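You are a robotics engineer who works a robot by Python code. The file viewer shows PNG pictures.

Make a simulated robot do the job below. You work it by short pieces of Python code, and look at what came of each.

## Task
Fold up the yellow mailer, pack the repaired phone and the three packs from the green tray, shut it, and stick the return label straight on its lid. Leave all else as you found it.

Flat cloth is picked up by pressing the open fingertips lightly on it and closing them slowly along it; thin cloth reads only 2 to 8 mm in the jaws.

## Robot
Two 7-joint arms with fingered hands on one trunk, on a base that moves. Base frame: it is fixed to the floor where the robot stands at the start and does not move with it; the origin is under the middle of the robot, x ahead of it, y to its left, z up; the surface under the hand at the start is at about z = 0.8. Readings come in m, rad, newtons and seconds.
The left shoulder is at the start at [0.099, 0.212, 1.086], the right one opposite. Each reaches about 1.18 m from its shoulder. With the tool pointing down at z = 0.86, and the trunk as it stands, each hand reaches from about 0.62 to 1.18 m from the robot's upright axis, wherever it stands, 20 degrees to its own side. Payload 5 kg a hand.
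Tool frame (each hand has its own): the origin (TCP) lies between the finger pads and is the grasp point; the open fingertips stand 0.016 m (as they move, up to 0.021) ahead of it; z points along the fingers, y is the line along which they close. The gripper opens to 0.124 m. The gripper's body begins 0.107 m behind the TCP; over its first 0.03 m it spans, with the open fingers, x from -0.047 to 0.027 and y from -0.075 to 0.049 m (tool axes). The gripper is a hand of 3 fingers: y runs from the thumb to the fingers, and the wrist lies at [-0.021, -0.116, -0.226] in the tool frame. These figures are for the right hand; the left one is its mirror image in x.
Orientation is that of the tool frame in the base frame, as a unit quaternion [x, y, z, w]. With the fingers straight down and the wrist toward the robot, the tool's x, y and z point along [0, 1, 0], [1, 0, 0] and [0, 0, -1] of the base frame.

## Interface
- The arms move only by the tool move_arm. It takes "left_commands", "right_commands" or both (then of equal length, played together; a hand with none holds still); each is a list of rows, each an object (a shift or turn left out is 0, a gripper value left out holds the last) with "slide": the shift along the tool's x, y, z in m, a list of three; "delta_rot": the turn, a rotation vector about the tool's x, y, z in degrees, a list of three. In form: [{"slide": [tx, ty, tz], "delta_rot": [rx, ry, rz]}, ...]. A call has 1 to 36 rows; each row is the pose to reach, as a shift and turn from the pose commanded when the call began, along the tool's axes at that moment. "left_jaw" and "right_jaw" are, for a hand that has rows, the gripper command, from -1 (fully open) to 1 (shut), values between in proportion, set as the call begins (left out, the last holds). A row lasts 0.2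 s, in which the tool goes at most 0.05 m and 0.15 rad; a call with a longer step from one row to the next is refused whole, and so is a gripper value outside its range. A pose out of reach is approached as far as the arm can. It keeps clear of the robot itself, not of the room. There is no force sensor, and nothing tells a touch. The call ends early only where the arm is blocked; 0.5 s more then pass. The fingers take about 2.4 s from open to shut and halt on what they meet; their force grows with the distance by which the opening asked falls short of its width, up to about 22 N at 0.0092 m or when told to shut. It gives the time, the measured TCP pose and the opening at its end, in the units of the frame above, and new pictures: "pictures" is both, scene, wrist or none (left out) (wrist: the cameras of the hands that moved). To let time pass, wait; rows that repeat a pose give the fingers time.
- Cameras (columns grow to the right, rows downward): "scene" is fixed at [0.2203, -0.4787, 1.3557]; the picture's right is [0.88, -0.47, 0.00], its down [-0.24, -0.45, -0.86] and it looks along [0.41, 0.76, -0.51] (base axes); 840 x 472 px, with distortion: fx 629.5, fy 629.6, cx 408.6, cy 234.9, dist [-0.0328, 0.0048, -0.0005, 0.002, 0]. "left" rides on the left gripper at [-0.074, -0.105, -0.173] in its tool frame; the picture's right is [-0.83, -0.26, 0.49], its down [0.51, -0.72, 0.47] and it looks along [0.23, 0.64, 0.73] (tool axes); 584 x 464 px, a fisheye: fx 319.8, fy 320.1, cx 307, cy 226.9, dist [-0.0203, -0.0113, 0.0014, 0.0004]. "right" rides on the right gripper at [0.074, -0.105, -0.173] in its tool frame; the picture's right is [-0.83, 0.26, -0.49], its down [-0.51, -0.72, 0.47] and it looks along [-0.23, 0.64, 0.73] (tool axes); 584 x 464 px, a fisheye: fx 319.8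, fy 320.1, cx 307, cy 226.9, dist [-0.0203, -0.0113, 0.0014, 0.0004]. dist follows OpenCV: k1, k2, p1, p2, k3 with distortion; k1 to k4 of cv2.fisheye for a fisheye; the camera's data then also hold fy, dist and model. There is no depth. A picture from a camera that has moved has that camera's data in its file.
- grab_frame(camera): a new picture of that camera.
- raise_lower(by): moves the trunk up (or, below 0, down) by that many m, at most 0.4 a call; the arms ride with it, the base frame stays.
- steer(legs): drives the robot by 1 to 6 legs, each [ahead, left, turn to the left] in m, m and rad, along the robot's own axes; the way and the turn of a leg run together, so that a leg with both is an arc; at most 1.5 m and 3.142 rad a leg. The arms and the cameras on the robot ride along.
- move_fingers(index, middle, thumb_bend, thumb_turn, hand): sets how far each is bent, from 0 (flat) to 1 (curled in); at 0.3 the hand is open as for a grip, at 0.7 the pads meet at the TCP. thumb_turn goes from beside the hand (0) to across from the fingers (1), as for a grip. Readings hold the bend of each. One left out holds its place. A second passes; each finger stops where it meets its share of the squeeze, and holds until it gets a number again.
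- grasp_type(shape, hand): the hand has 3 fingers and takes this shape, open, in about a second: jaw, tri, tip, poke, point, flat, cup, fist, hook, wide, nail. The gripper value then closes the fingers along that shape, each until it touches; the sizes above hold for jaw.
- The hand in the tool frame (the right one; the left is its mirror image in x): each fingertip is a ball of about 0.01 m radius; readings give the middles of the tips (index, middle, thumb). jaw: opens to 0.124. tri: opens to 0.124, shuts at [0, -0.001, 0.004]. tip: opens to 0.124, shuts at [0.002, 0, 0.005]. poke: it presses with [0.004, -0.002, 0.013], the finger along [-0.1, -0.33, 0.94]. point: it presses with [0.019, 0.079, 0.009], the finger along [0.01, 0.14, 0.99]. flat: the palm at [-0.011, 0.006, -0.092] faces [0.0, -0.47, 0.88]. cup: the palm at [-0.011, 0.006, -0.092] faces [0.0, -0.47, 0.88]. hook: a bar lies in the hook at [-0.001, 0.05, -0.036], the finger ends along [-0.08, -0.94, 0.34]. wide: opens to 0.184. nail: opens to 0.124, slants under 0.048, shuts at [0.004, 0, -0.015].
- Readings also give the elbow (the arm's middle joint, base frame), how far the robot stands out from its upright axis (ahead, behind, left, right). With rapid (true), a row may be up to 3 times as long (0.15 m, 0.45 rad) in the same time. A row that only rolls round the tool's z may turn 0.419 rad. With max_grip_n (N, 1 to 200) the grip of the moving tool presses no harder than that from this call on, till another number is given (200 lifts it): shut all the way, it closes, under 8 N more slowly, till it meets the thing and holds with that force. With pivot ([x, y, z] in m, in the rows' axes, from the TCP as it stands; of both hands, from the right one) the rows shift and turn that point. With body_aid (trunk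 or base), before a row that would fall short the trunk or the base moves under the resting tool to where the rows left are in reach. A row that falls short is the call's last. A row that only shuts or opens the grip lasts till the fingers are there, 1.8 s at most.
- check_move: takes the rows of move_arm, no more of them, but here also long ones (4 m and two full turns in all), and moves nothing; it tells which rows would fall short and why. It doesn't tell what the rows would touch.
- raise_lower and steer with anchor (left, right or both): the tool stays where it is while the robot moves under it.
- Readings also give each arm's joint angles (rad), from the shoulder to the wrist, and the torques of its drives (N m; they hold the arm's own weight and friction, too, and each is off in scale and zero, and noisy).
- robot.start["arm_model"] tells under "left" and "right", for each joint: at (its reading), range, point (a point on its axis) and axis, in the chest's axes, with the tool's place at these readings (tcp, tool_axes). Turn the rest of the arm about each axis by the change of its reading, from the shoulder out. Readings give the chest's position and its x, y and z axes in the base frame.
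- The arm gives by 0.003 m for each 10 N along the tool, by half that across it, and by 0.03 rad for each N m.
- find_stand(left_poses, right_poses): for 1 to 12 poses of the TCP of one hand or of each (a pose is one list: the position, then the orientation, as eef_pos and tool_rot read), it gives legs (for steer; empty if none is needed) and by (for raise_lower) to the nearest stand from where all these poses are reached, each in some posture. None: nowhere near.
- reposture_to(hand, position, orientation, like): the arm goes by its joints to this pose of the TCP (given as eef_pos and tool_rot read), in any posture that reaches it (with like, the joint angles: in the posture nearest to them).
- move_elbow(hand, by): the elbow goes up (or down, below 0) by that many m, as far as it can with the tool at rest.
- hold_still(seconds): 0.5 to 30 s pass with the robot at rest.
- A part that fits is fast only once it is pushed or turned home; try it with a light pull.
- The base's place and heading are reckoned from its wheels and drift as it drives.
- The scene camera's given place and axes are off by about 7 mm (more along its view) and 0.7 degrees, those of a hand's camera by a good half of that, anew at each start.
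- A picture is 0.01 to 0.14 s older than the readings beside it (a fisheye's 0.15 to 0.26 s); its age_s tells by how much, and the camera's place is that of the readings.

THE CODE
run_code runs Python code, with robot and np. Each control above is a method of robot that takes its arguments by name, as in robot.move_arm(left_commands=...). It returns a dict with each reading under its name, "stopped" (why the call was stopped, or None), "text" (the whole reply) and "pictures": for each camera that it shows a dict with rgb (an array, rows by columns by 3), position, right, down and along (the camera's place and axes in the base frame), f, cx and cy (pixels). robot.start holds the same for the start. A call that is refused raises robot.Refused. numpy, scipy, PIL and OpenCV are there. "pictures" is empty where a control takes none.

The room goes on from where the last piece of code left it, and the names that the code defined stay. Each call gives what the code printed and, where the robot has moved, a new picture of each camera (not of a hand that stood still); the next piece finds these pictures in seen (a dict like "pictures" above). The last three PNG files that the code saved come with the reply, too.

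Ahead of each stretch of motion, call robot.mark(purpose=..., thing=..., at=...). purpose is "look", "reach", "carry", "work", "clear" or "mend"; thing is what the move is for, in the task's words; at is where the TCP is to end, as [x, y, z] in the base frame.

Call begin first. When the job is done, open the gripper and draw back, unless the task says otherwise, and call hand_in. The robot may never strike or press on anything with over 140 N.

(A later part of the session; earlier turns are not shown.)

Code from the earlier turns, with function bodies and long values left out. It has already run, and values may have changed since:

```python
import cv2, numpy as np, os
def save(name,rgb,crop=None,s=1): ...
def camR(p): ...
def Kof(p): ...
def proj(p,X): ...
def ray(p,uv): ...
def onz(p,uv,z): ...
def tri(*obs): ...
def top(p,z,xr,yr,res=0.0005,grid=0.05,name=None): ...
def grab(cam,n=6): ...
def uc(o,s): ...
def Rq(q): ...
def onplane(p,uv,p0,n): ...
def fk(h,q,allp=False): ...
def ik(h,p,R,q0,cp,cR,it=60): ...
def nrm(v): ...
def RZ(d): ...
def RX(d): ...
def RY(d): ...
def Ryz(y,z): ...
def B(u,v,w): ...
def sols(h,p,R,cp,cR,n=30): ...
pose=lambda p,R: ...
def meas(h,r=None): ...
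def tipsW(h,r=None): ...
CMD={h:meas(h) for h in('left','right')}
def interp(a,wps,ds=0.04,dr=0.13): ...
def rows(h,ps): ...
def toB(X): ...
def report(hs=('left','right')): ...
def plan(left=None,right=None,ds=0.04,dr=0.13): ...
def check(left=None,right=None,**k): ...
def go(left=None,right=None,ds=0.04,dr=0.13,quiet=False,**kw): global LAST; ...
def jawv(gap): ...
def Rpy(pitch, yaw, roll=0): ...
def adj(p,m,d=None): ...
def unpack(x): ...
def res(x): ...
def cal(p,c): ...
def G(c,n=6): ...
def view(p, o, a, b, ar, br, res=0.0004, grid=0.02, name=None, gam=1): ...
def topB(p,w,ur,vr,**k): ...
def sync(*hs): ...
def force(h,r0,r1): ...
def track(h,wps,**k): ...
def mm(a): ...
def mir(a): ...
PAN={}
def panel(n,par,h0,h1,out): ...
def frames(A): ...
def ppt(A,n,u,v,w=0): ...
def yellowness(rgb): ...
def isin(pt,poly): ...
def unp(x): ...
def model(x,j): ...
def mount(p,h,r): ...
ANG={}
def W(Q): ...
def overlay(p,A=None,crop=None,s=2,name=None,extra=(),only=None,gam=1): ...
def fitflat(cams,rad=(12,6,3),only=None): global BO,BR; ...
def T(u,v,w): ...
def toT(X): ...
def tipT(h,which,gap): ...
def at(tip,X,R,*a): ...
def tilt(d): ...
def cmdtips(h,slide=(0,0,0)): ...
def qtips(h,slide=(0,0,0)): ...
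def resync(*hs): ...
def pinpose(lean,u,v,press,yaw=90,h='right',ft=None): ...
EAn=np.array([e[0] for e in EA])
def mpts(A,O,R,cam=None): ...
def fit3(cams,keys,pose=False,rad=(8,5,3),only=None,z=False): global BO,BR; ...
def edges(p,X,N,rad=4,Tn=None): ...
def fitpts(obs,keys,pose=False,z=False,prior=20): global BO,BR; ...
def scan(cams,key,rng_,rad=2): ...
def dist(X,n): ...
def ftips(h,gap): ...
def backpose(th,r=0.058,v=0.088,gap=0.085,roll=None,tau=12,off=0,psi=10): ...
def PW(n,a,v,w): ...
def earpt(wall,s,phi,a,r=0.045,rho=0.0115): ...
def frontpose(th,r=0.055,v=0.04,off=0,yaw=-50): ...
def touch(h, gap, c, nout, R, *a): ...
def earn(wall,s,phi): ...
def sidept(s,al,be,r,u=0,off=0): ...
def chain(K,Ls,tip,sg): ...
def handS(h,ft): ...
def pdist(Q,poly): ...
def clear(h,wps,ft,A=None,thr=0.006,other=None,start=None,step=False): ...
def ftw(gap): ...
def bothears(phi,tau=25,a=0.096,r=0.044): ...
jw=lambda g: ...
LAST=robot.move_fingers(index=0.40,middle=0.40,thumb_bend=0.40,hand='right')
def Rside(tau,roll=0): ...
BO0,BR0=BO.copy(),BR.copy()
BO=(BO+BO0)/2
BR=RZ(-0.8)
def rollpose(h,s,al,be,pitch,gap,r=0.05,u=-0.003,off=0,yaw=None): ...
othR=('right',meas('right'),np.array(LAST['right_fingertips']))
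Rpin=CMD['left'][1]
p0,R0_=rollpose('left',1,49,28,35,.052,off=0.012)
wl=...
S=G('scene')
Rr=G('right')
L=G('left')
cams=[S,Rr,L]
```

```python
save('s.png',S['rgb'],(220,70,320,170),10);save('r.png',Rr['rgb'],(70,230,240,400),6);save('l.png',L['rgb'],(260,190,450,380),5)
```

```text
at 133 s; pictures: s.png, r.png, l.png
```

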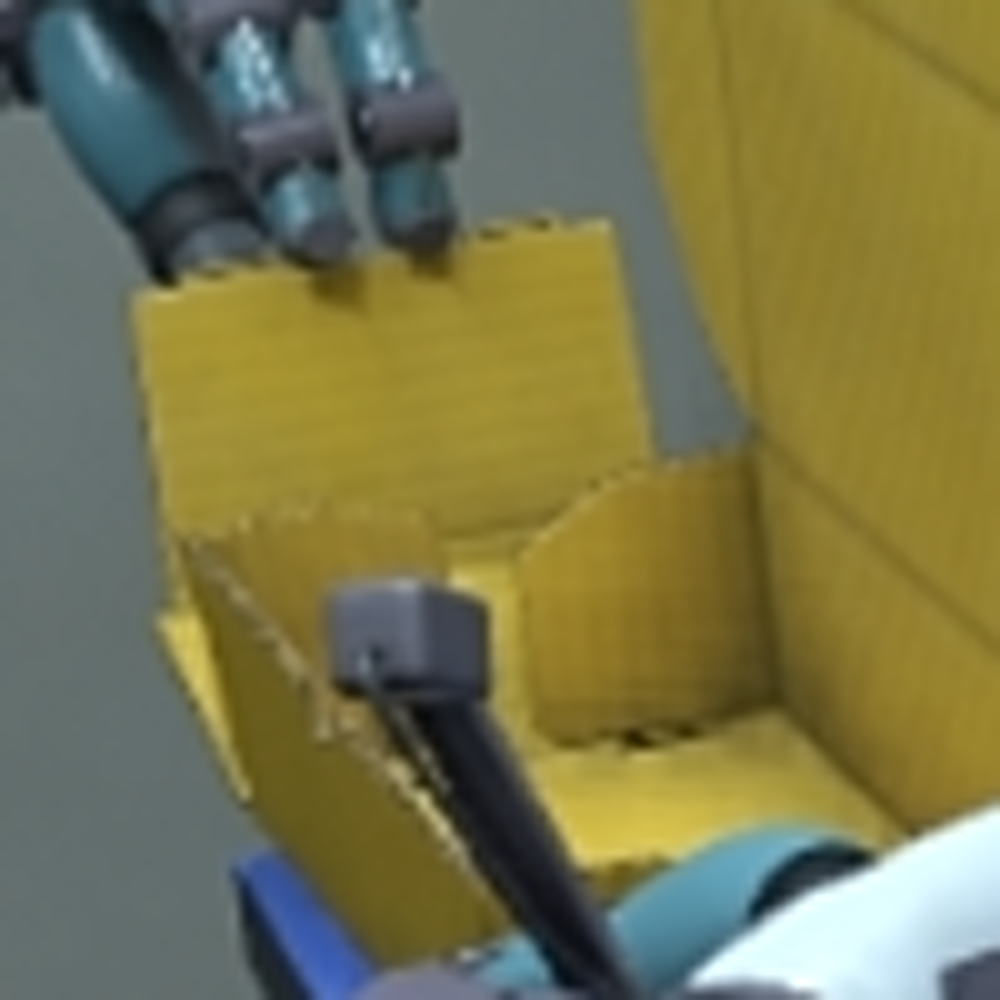

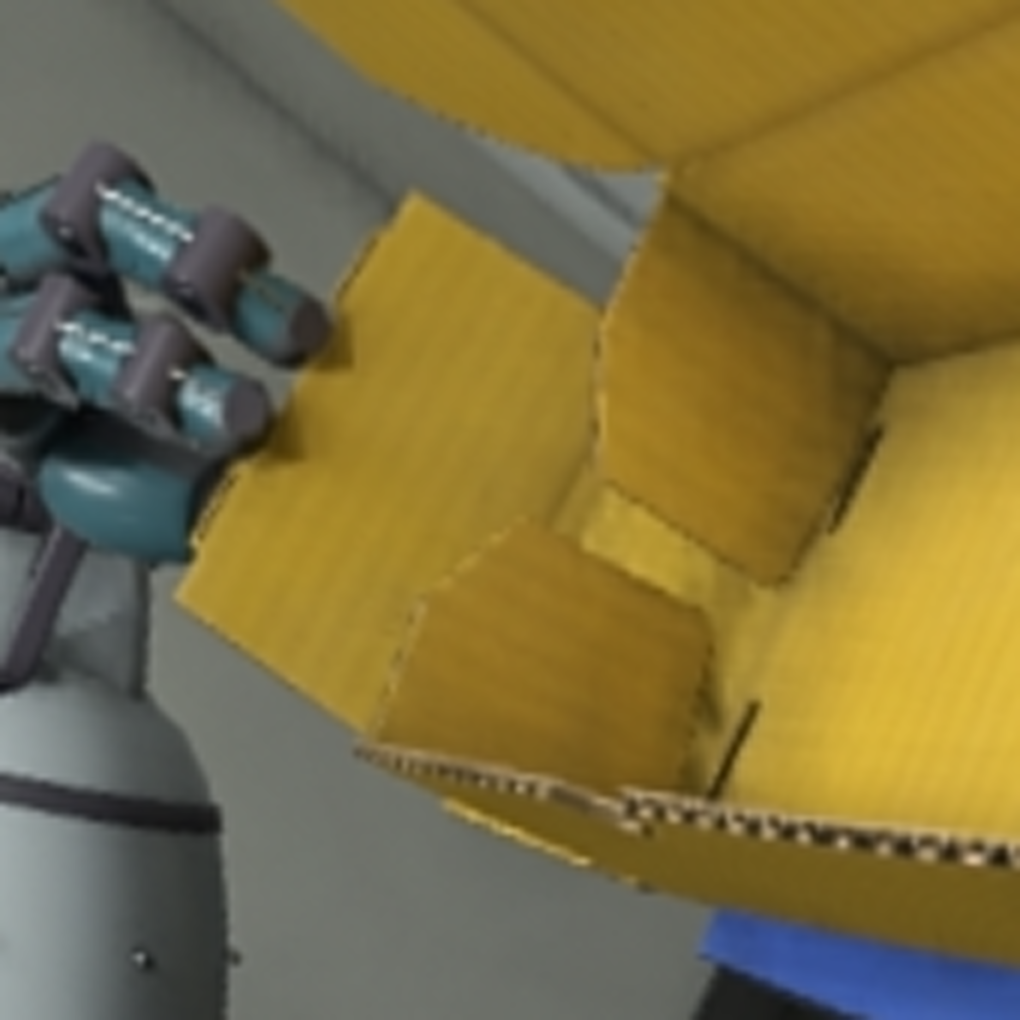

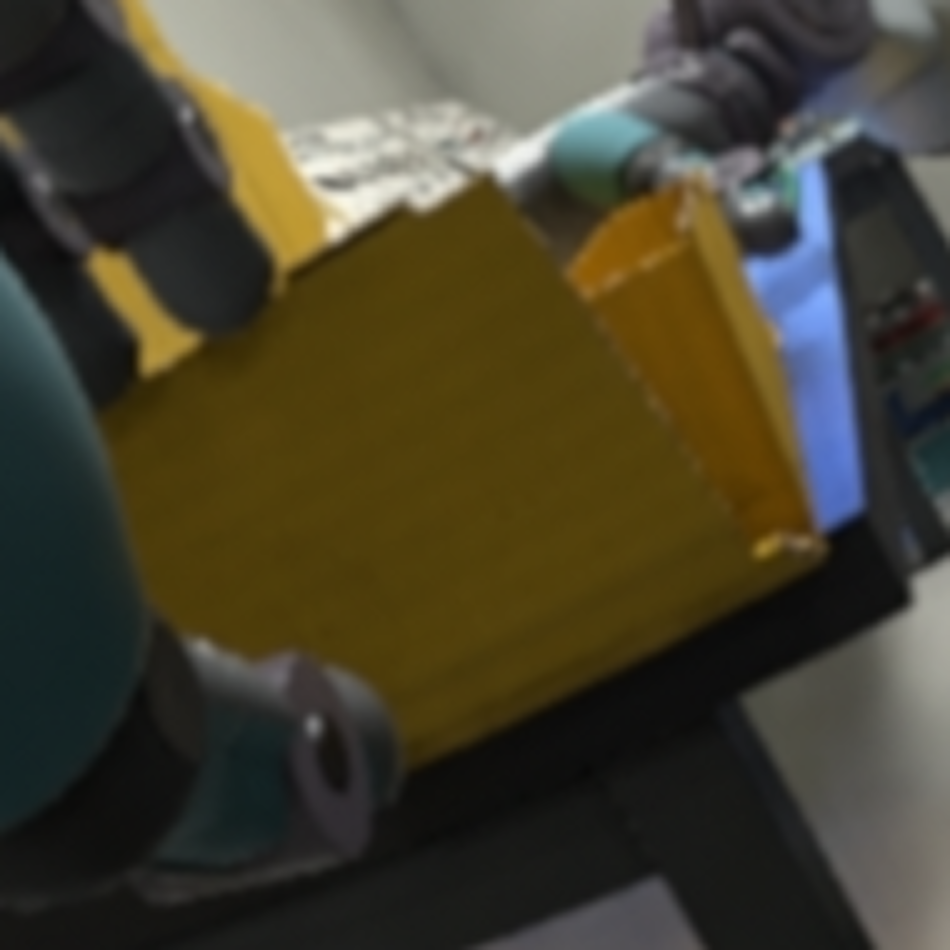

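```python
cs=uc((220,70),10);cr=uc((70,230),6);cl=uc((260,190),5);cr3=uc((60,20),3);cs5=uc((200,20),5)
obs=[(S,'inL',-55.7,249.8,cs(132,296)),(S,'inL',55.7,249.8,cs(610,222)),(S,'outL',-62.5,177.5,cs(160,622)),
 (Rr,'inL',-55.7,249.8,cr(176,597)),(Rr,'inL',55.7,249.8,cr(414,190)),(L,'inL',-55.7,249.8,cl(487,172)),(L,'outL',-62.5,177.5,cl(752,550)),(L,'base',-61.5,108.5,cl(824,542)),
 (S,'back',130,105,cs(752,440)),(S,'front',-130,105,cs(180,542)),(Rr,'back',130,105,cr(670,180)),(Rr,'front',-130,105,cr(362,748)),(Rr,'base',61.5,105,cr(890,366)),(S,'base',61.5,105,cs(778,708)),
 (Rr,'front',-130,-105,cr3(580,1056)),(Rr,'back',130,-105,cr3(768,540)),(Rr,'wingR',221,-156.5,cr3(662,112)),(S,'wingL',221,156.5,cs5(416,234)),(S,'inR',55.7,-249.8,cs5(806,936)),(S,'inR',-55.7,-249.8,cs5(524,1002))]
ANG.update(outL=25,stripL=35,inL=20)
fitpts(obs,['outL','stripL','inL','front','back','lid'],pose=True)
fit3(cams,['outL','stripL','inL','back','front','lid'],pose=True,rad=(3,2))
overlay(Rr,crop=(60,20,440,430),s=3,name='r.png',gam=0.7);overlay(L,crop=(200,130,460,380),s=4,name='l.png',gam=0.7);overlay(S,crop=(200,20,380,230),s=5,name='s.png',gam=0.7)
print('flap end',ppt(ANG,'inL',0,0.2498),'tips',toB(tipsW('left')))
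```

```text
fit {'outL': 19.3, 'stripL': 40.8, 'inL': 14.6, 'front': 81.6, 'back': 91.4, 'lid': 0.4} BO [0.5805 0.7114 0.8025] yaw -0.19 err [0.6 0.5 1.3 1.7 1.3 1.  5.8 1.8 1.2 1.6 1.7 1.4 3.2 1.5 0.6 1.  6.  0.2 0.8 0.2]
fit {'outL': 20.1, 'stripL': 68.5, 'inL': -4.7, 'back': 90.2, 'front': 82.8, 'lid': 1.3} n {'outL': 47, 'stripL': 7, 'inL': 96, 'back': 15, 'front': 153, 'lid': 18} BO [0.5795 0.7124 0.8025] yaw 0.59 res 0.62
flap end [0.     0.1793 0.0947] tips [[-0.0108  0.1858  0.1002]
 [ 0.0144  0.187   0.1002]
 [-0.003   0.2283  0.0413]]
at 133 s; pictures: r.png, l.png, s.png
```

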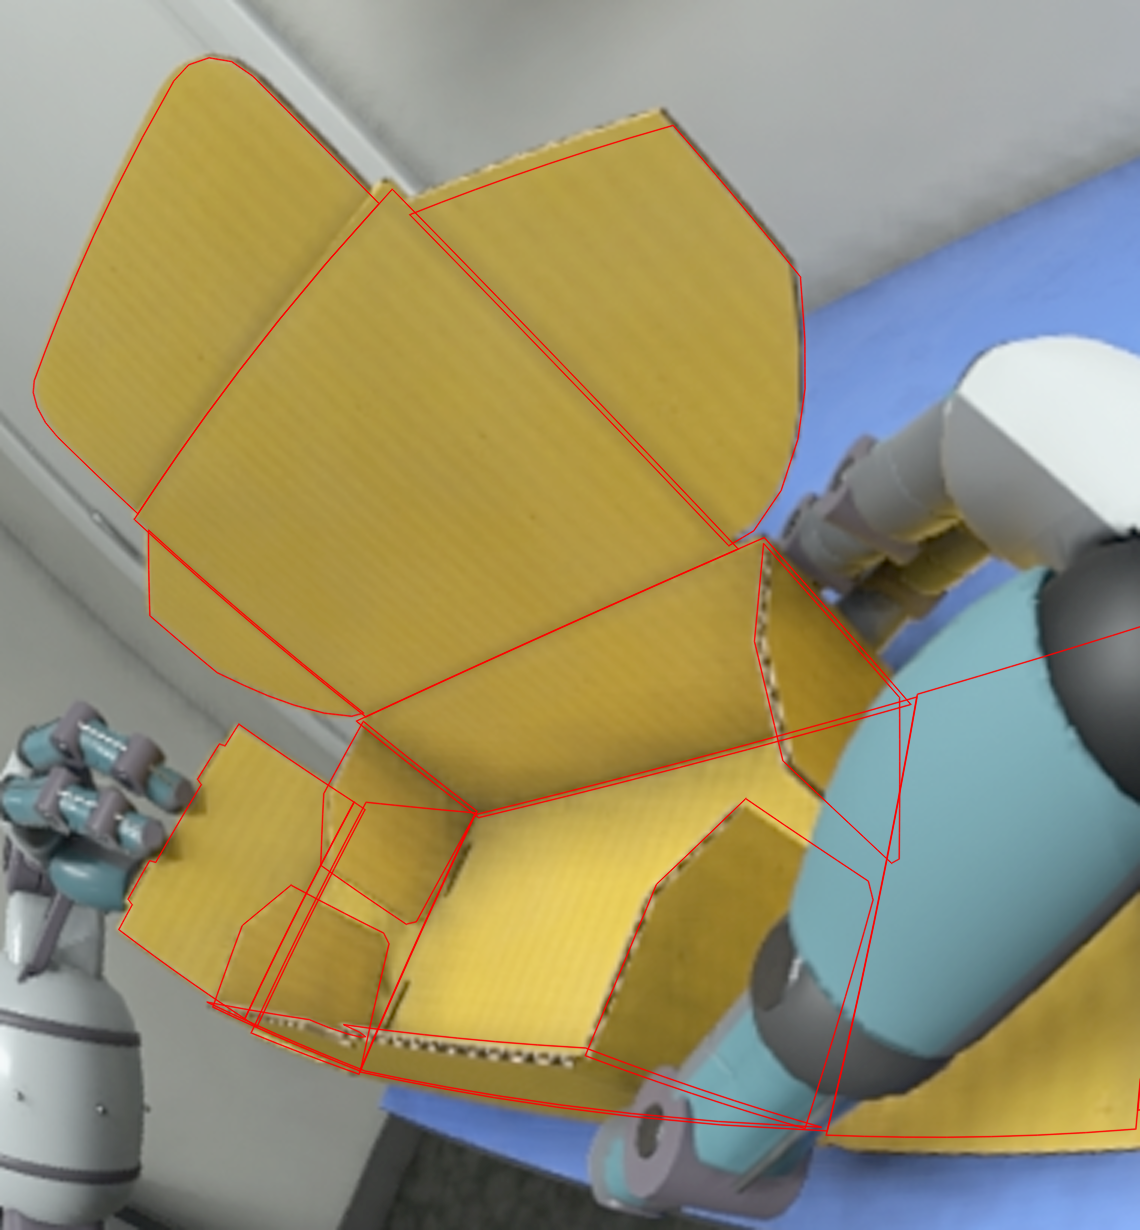

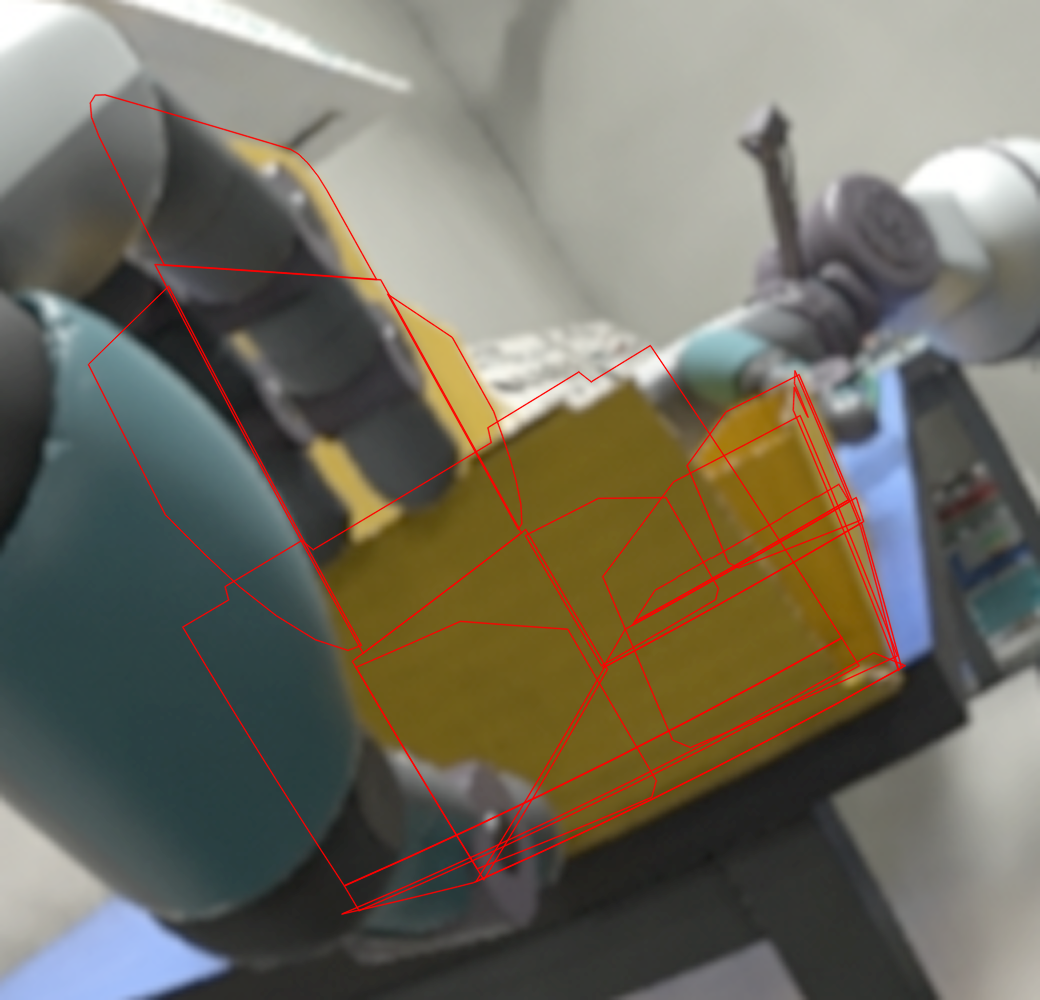

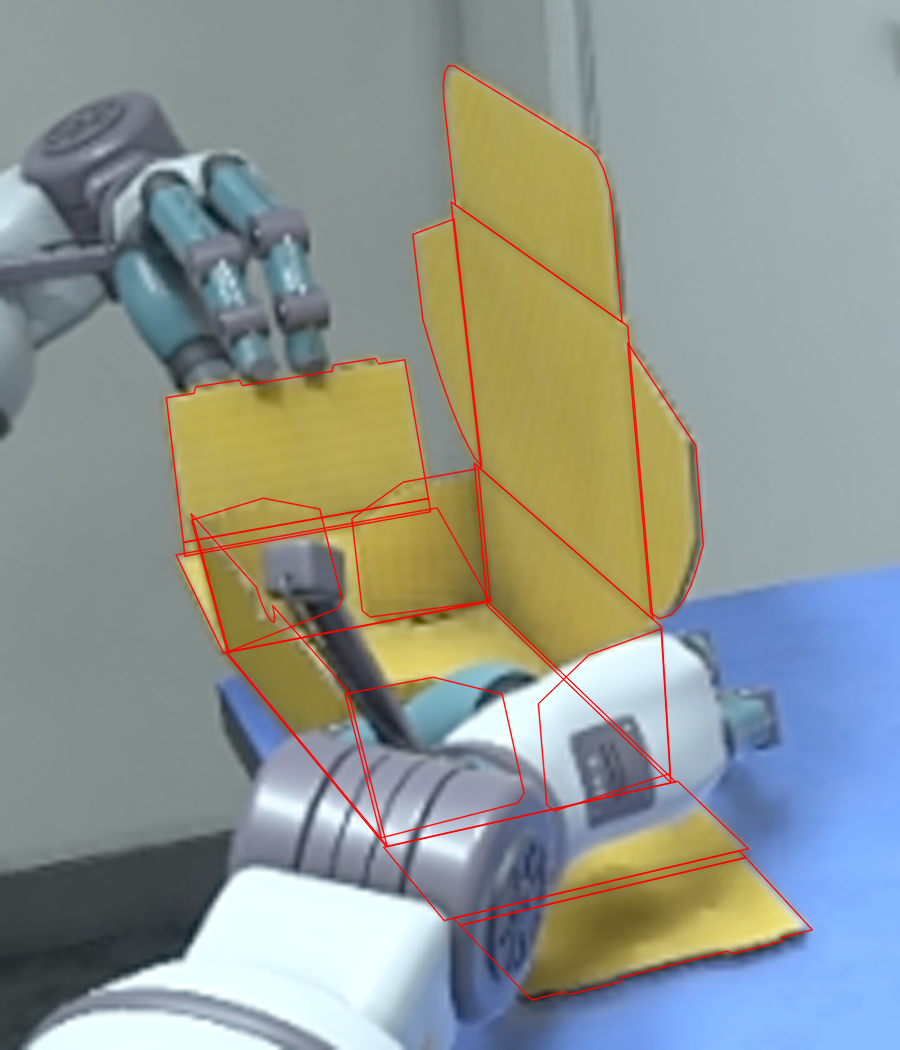

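```python
fitpts(obs,['outL','stripL','inL','front','back','lid'],pose=True,prior=100)
tf=tipT('left','f',0.052);R35=Rpy(33,-86)
robot.mark(purpose='mend',thing='mailer: left side wall',at=at(tf,B(-0.003,0.228,0.085),R35)[0].tolist())
go(left=[at(tf,B(-0.003,0.197,0.118),R35,0.012),at(tf,B(-0.003,0.222,0.122),R35,0.02),at(tf,B(-0.003,0.230,0.105),R35,0.02),at(tf,B(-0.003,0.226,0.088),R35,0.02)])
S=G('scene');Rr=G('right');L=G('left');cams=[S,Rr,L]
ANG.update(outL=38,stripL=28,inL=8)
best=None
for a in range(20,56,2):
    for b in range(20,56,3):
        A=dict(ANG);A.update(outL=a,stripL=b*0.75,inL=b*0.25);n=0
        for p in cams: X,N,Tn=mpts(A,BO,BR,p);n+=sum(EAn[e[0]] in('inL','outL') for e in edges(p,X,N,2,Tn))
        if best is None or n>best[0]: best=(n,a,b)
print(best);ANG.update(outL=best[1],stripL=best[2]*.75,inL=best[2]*.25)
overlay(Rr,crop=(60,20,440,430),s=3,name='r.png',gam=0.7);overlay(L,crop=(200,130,460,380),s=4,name='l.png',gam=0.7);overlay(S,crop=(200,20,380,230),s=5,name='s.png',gam=0.7)
```

```text
fit {'outL': 19.0, 'stripL': 56.2, 'inL': -1.8, 'front': 81.6, 'back': 91.4, 'lid': 0.4} BO [0.5805 0.7114 0.8025] yaw -0.19 err [0.6 0.5 1.2 1.7 1.3 1.  5.8 1.8 1.2 1.6 1.7 1.4 3.2 1.5 0.6 1.1 6.  0.2 0.8 0.2]
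t 135.7 stopped: None
left tcp [0.571  0.961  0.8634] B [-0.0103  0.2496  0.0609] err mm [-1.7  0.4 -0.1] rot err deg [ 0.23 -0.01  0.24] gap 0.0514 bend [0.53, 0.54, 0.54, 1.0]
   tipsB [[-0.018, 0.2246, 0.0881], [0.0061, 0.2275, 0.0872], [-0.0112, 0.2657, 0.0281]] q [1.044, 0.658, 0.042, 1.491, 2.262, -1.567, -1.196] tau [18.55, 20.45, 18.5, 8.07, 1.4, 0.82, 0.2] elbow [0.1562, 1.1518, 0.7576]
(115, 36, 26)
at 136 s; pictures: scene, left, r.png, l.png, s.png
```

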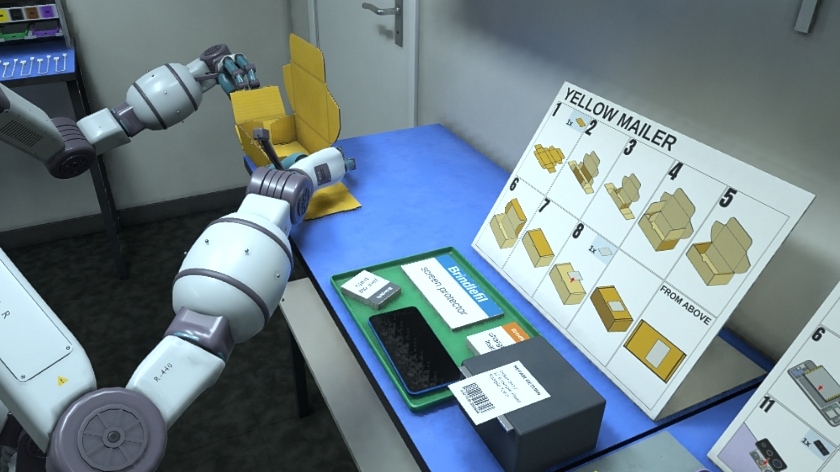

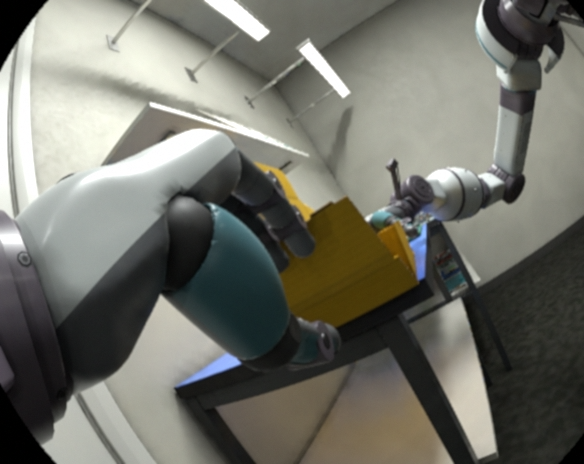

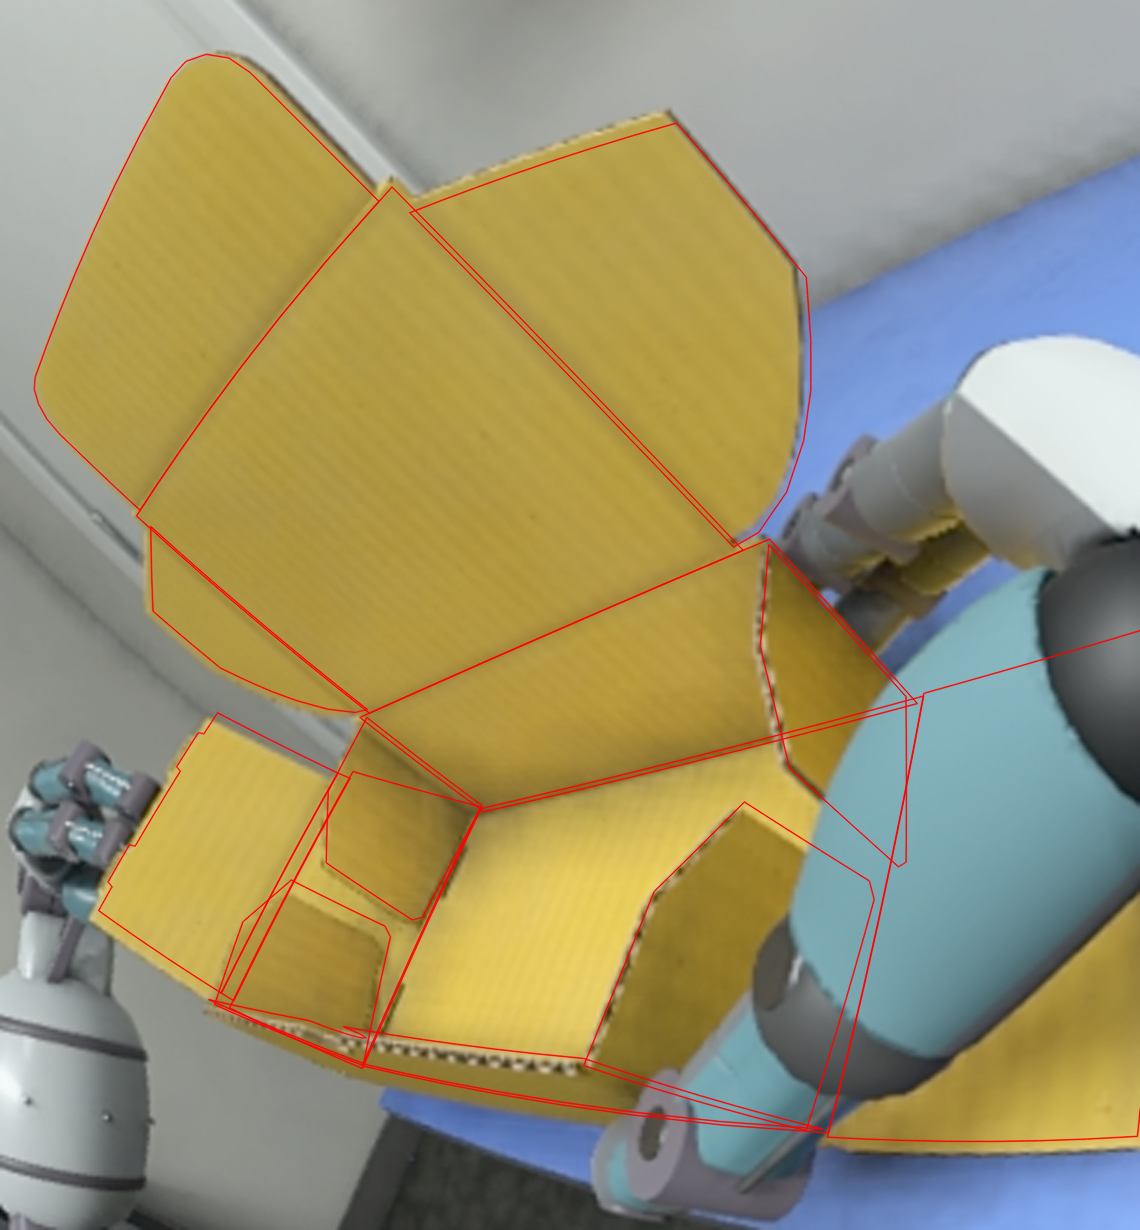

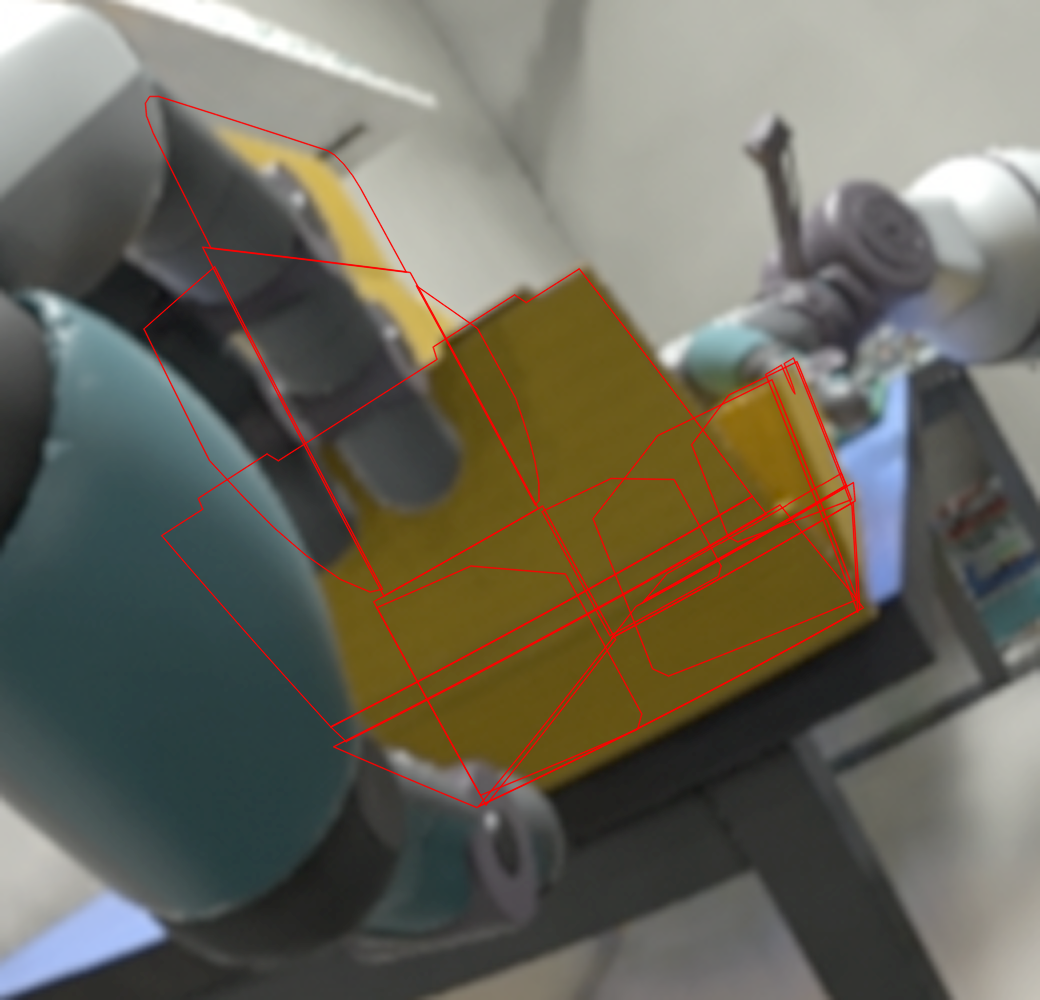

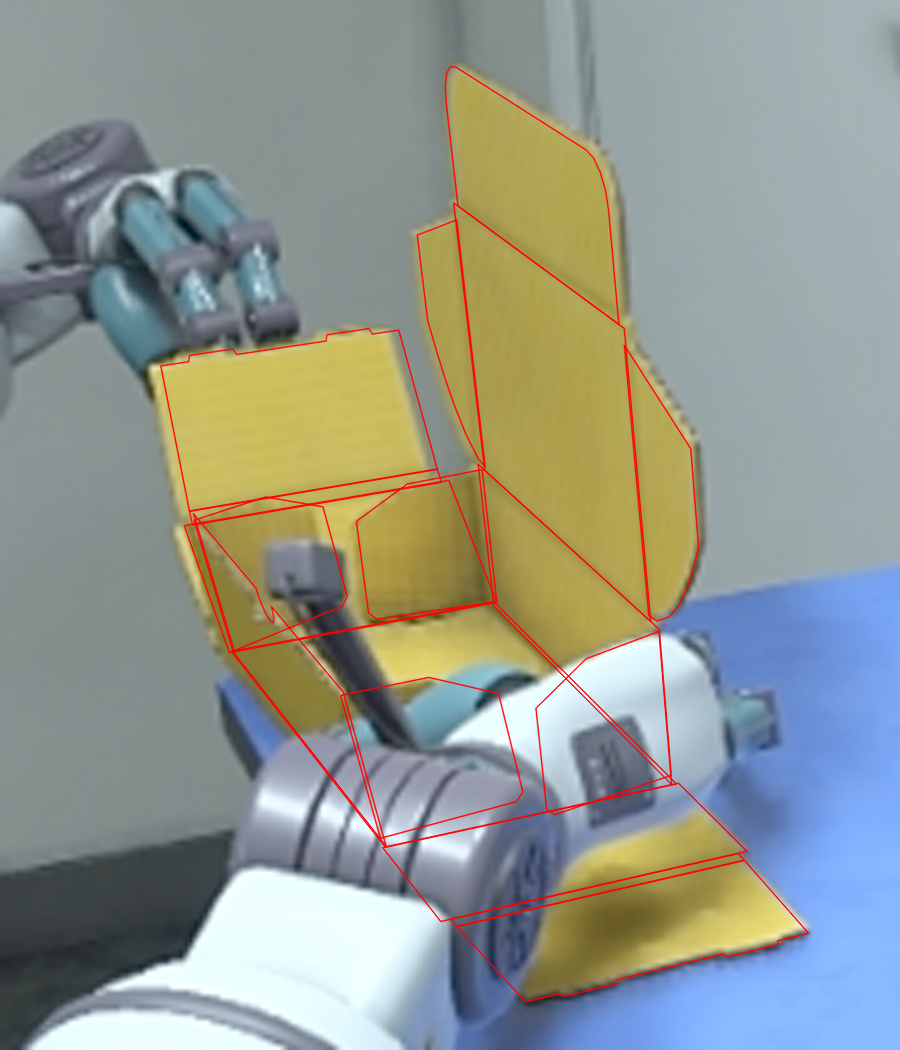

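```python
def fitN(cams,keys,rads=((5,4,3),(3,2)),**k):
    for r in rads: fit3(cams,keys,rad=r,**k)
ANG.update(stripL=22,inL=4)
fitN([S,Rr],['outL','stripL','back','front','lid','earFL','earBL','earFR','earBR'],pose=True)
overlay(Rr,crop=(60,20,440,430),s=3,name='r.png',gam=0.7);overlay(S,crop=(200,20,380,230),s=5,name='s.png',gam=0.7)
report(('right',))
```

```text
fit {'outL': 36.3, 'stripL': 26.7, 'back': 89.9, 'front': 82.9, 'lid': 0.6, 'earFL': 178.5, 'earBL': 76.8, 'earFR': 80.0, 'earBR': 72.4} n {'outL': 27, 'stripL': 0, 'back': 21, 'front': 99, 'lid': 17, 'earFL': 50, 'earBL': 16, 'earFR': 0, 'earBR': 11} BO [0.5768 0.7117 0.8025] yaw 0.52 res 0.50
fit {'outL': 36.2, 'stripL': 26.8, 'back': 89.8, 'front': 82.6, 'lid': 0.7, 'earFL': 178.5, 'earBL': 76.6, 'earFR': 80.0, 'earBR': 66.7} n {'outL': 28, 'stripL': 0, 'back': 16, 'front': 88, 'lid': 11, 'earFL': 47, 'earBL': 16, 'earFR': 0, 'earBR': 10} BO [0.5768 0.7118 0.8025] yaw 0.50 res 0.47
t 135.7 stopped: None
right tcp [0.5809 0.6133 0.8397] B [ 0.0032 -0.0986  0.0372] err mm [ 0.1  0.4 -2.8] rot err deg [ 0.01 -0.15 -0.07] gap 0.1325 bend [0.29, 0.3, 0.16, 0.97]
   tipsB [[0.0773, -0.0944, 0.0439], [0.0739, -0.1001, 0.0225], [-0.0771, -0.0988, 0.0376]] q [1.066, 0.813, -0.593, 2.091, 1.079, -0.578, 1.234] tau [26.99, 18.18, 12.72, 8.32, 0.4, 1.73, -0.38] elbow [0.1499, 0.1052, 0.7877]
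at 136 s; pictures: r.png, s.png
```

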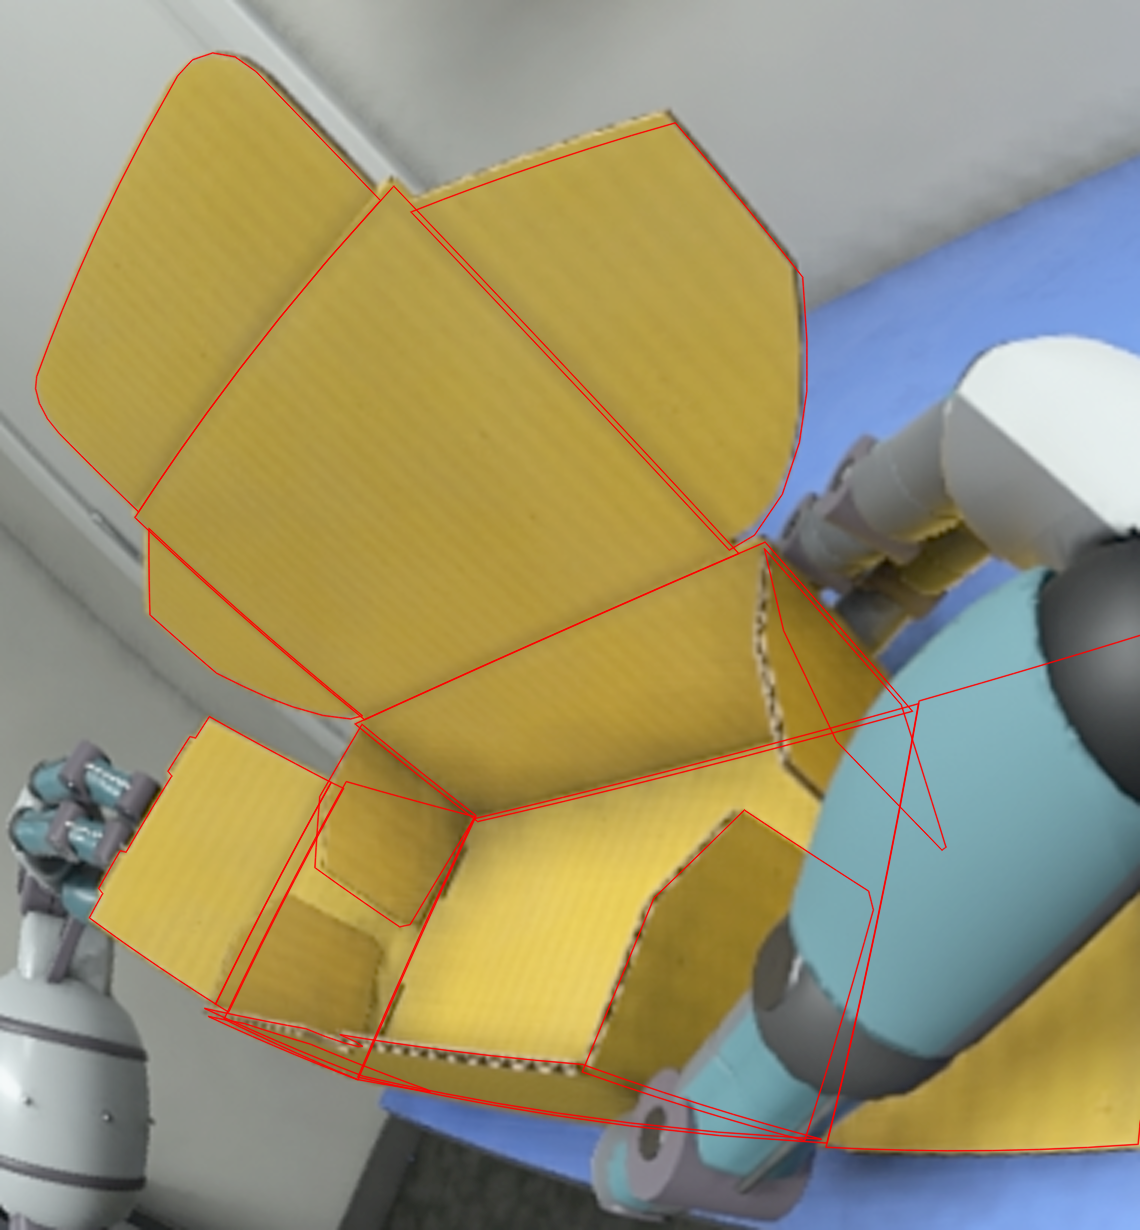

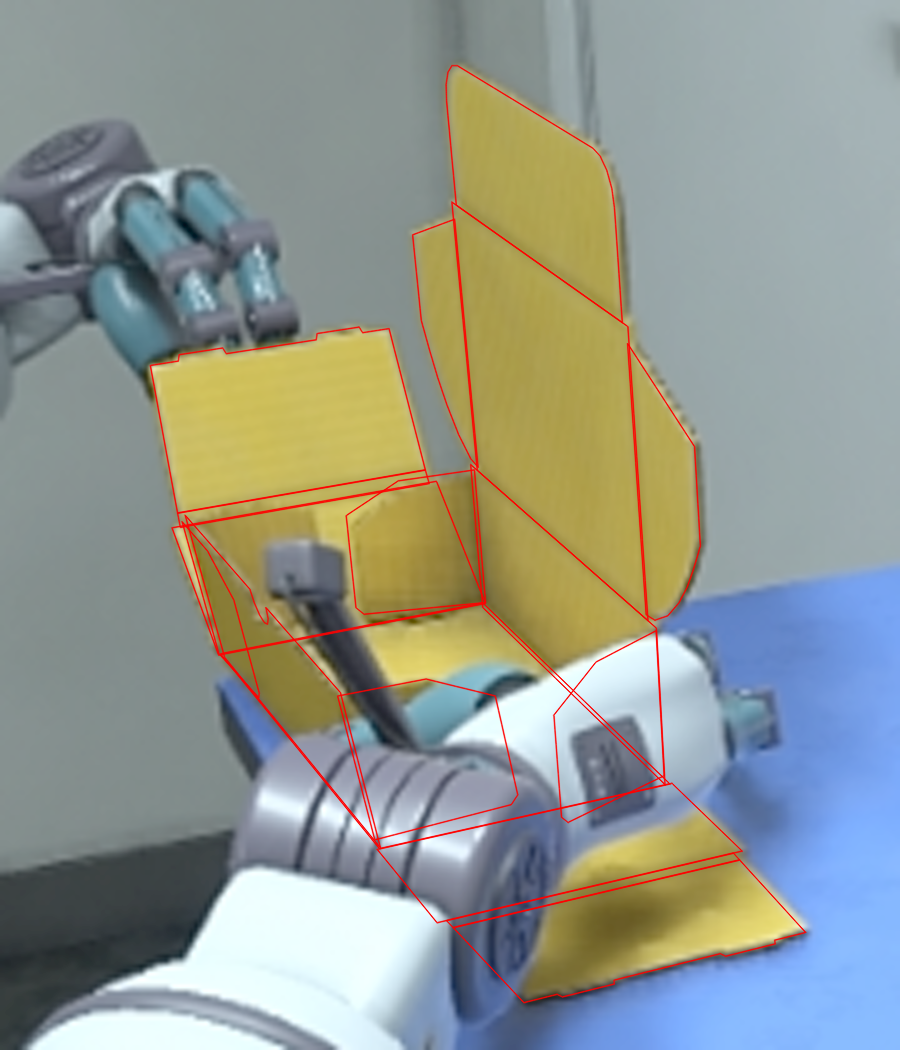

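```python
ANG.update(earFL=78,earBL=78,earFR=80,earBR=80)
RP=lambda al,be,pi,g=0.052,**k:rollpose('left',1,al,be,pi,g,**k)
wl=[RP(37,30,33)+(0.015,),RP(50,31,35)+(0.015,),RP(65,33,38)+(0.012,),RP(80,40,42)+(0.01,),RP(90,50,48)+(0.01,),RP(90,65,54)+(0.008,)]
robot.mark(purpose='work',thing='mailer: left side wall',at=RP(90,178,88,0.012)[0].tolist())
r0=LAST
go(left=wl,right=[(CMD['right'][0]+[0.002,0,0],CMD['right'][1])],right_jaw=jw(0.1315))
print(force('left',r0,LAST),force('right',r0,LAST))
S=G('scene');Rr=G('right');L=G('left');cams=[S,Rr,L]
ANG.update(outL=90,stripL=50,inL=15,front=87,earFL=89,earBL=89)
overlay(Rr,crop=(60,20,440,430),s=3,name='r.png',gam=0.7);overlay(L,crop=(200,100,520,420),s=3.5,name='l.png',gam=0.7);overlay(S,crop=(200,20,380,230),s=5,name='s.png',gam=0.7)
```

```text
t 140.1 stopped: None
left tcp [0.5644 0.8068 0.8917] B [-0.0116  0.0951  0.0892] err mm [-2.4 -0.8  1. ] rot err deg [-0.25 -0.04 -0.16] gap 0.0509 bend [0.53, 0.53, 0.54, 1.0]
   tipsB [[-0.0189, 0.0622, 0.1062], [0.0051, 0.0642, 0.1068], [-0.0131, 0.1217, 0.0641]] q [1.194, 0.684, -0.234, 1.808, 1.934, -1.36, -0.878] tau [19.39, 12.73, 20.42, 4.89, 1.01, 1.19, -0.17] elbow [0.2045, 1.1544, 0.787]
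right tcp [0.5823 0.6141 0.8422] B [ 0.0046 -0.0978  0.0397] err mm [-0.5  1.2 -0.3] rot err deg [-0.04 -0.1  -0.13] gap 0.1324 bend [0.3, 0.3, 0.19, 0.97]
   tipsB [[0.0773, -0.0937, 0.0475], [0.0753, -0.0994, 0.0249], [-0.0741, -0.0983, 0.0401]] q [1.073, 0.81, -0.593, 2.091, 1.077, -0.583, 1.236] tau [27.47, 17.06, 12.93, 9.4, 0.36, 1.76, -0.27] elbow [0.1504, 0.1042, 0.7859]
[ 4.6 -6.  -0.9] [0.2 1.6 0.6]
at 140 s; pictures: scene, left, r.png, l.png, s.png
```

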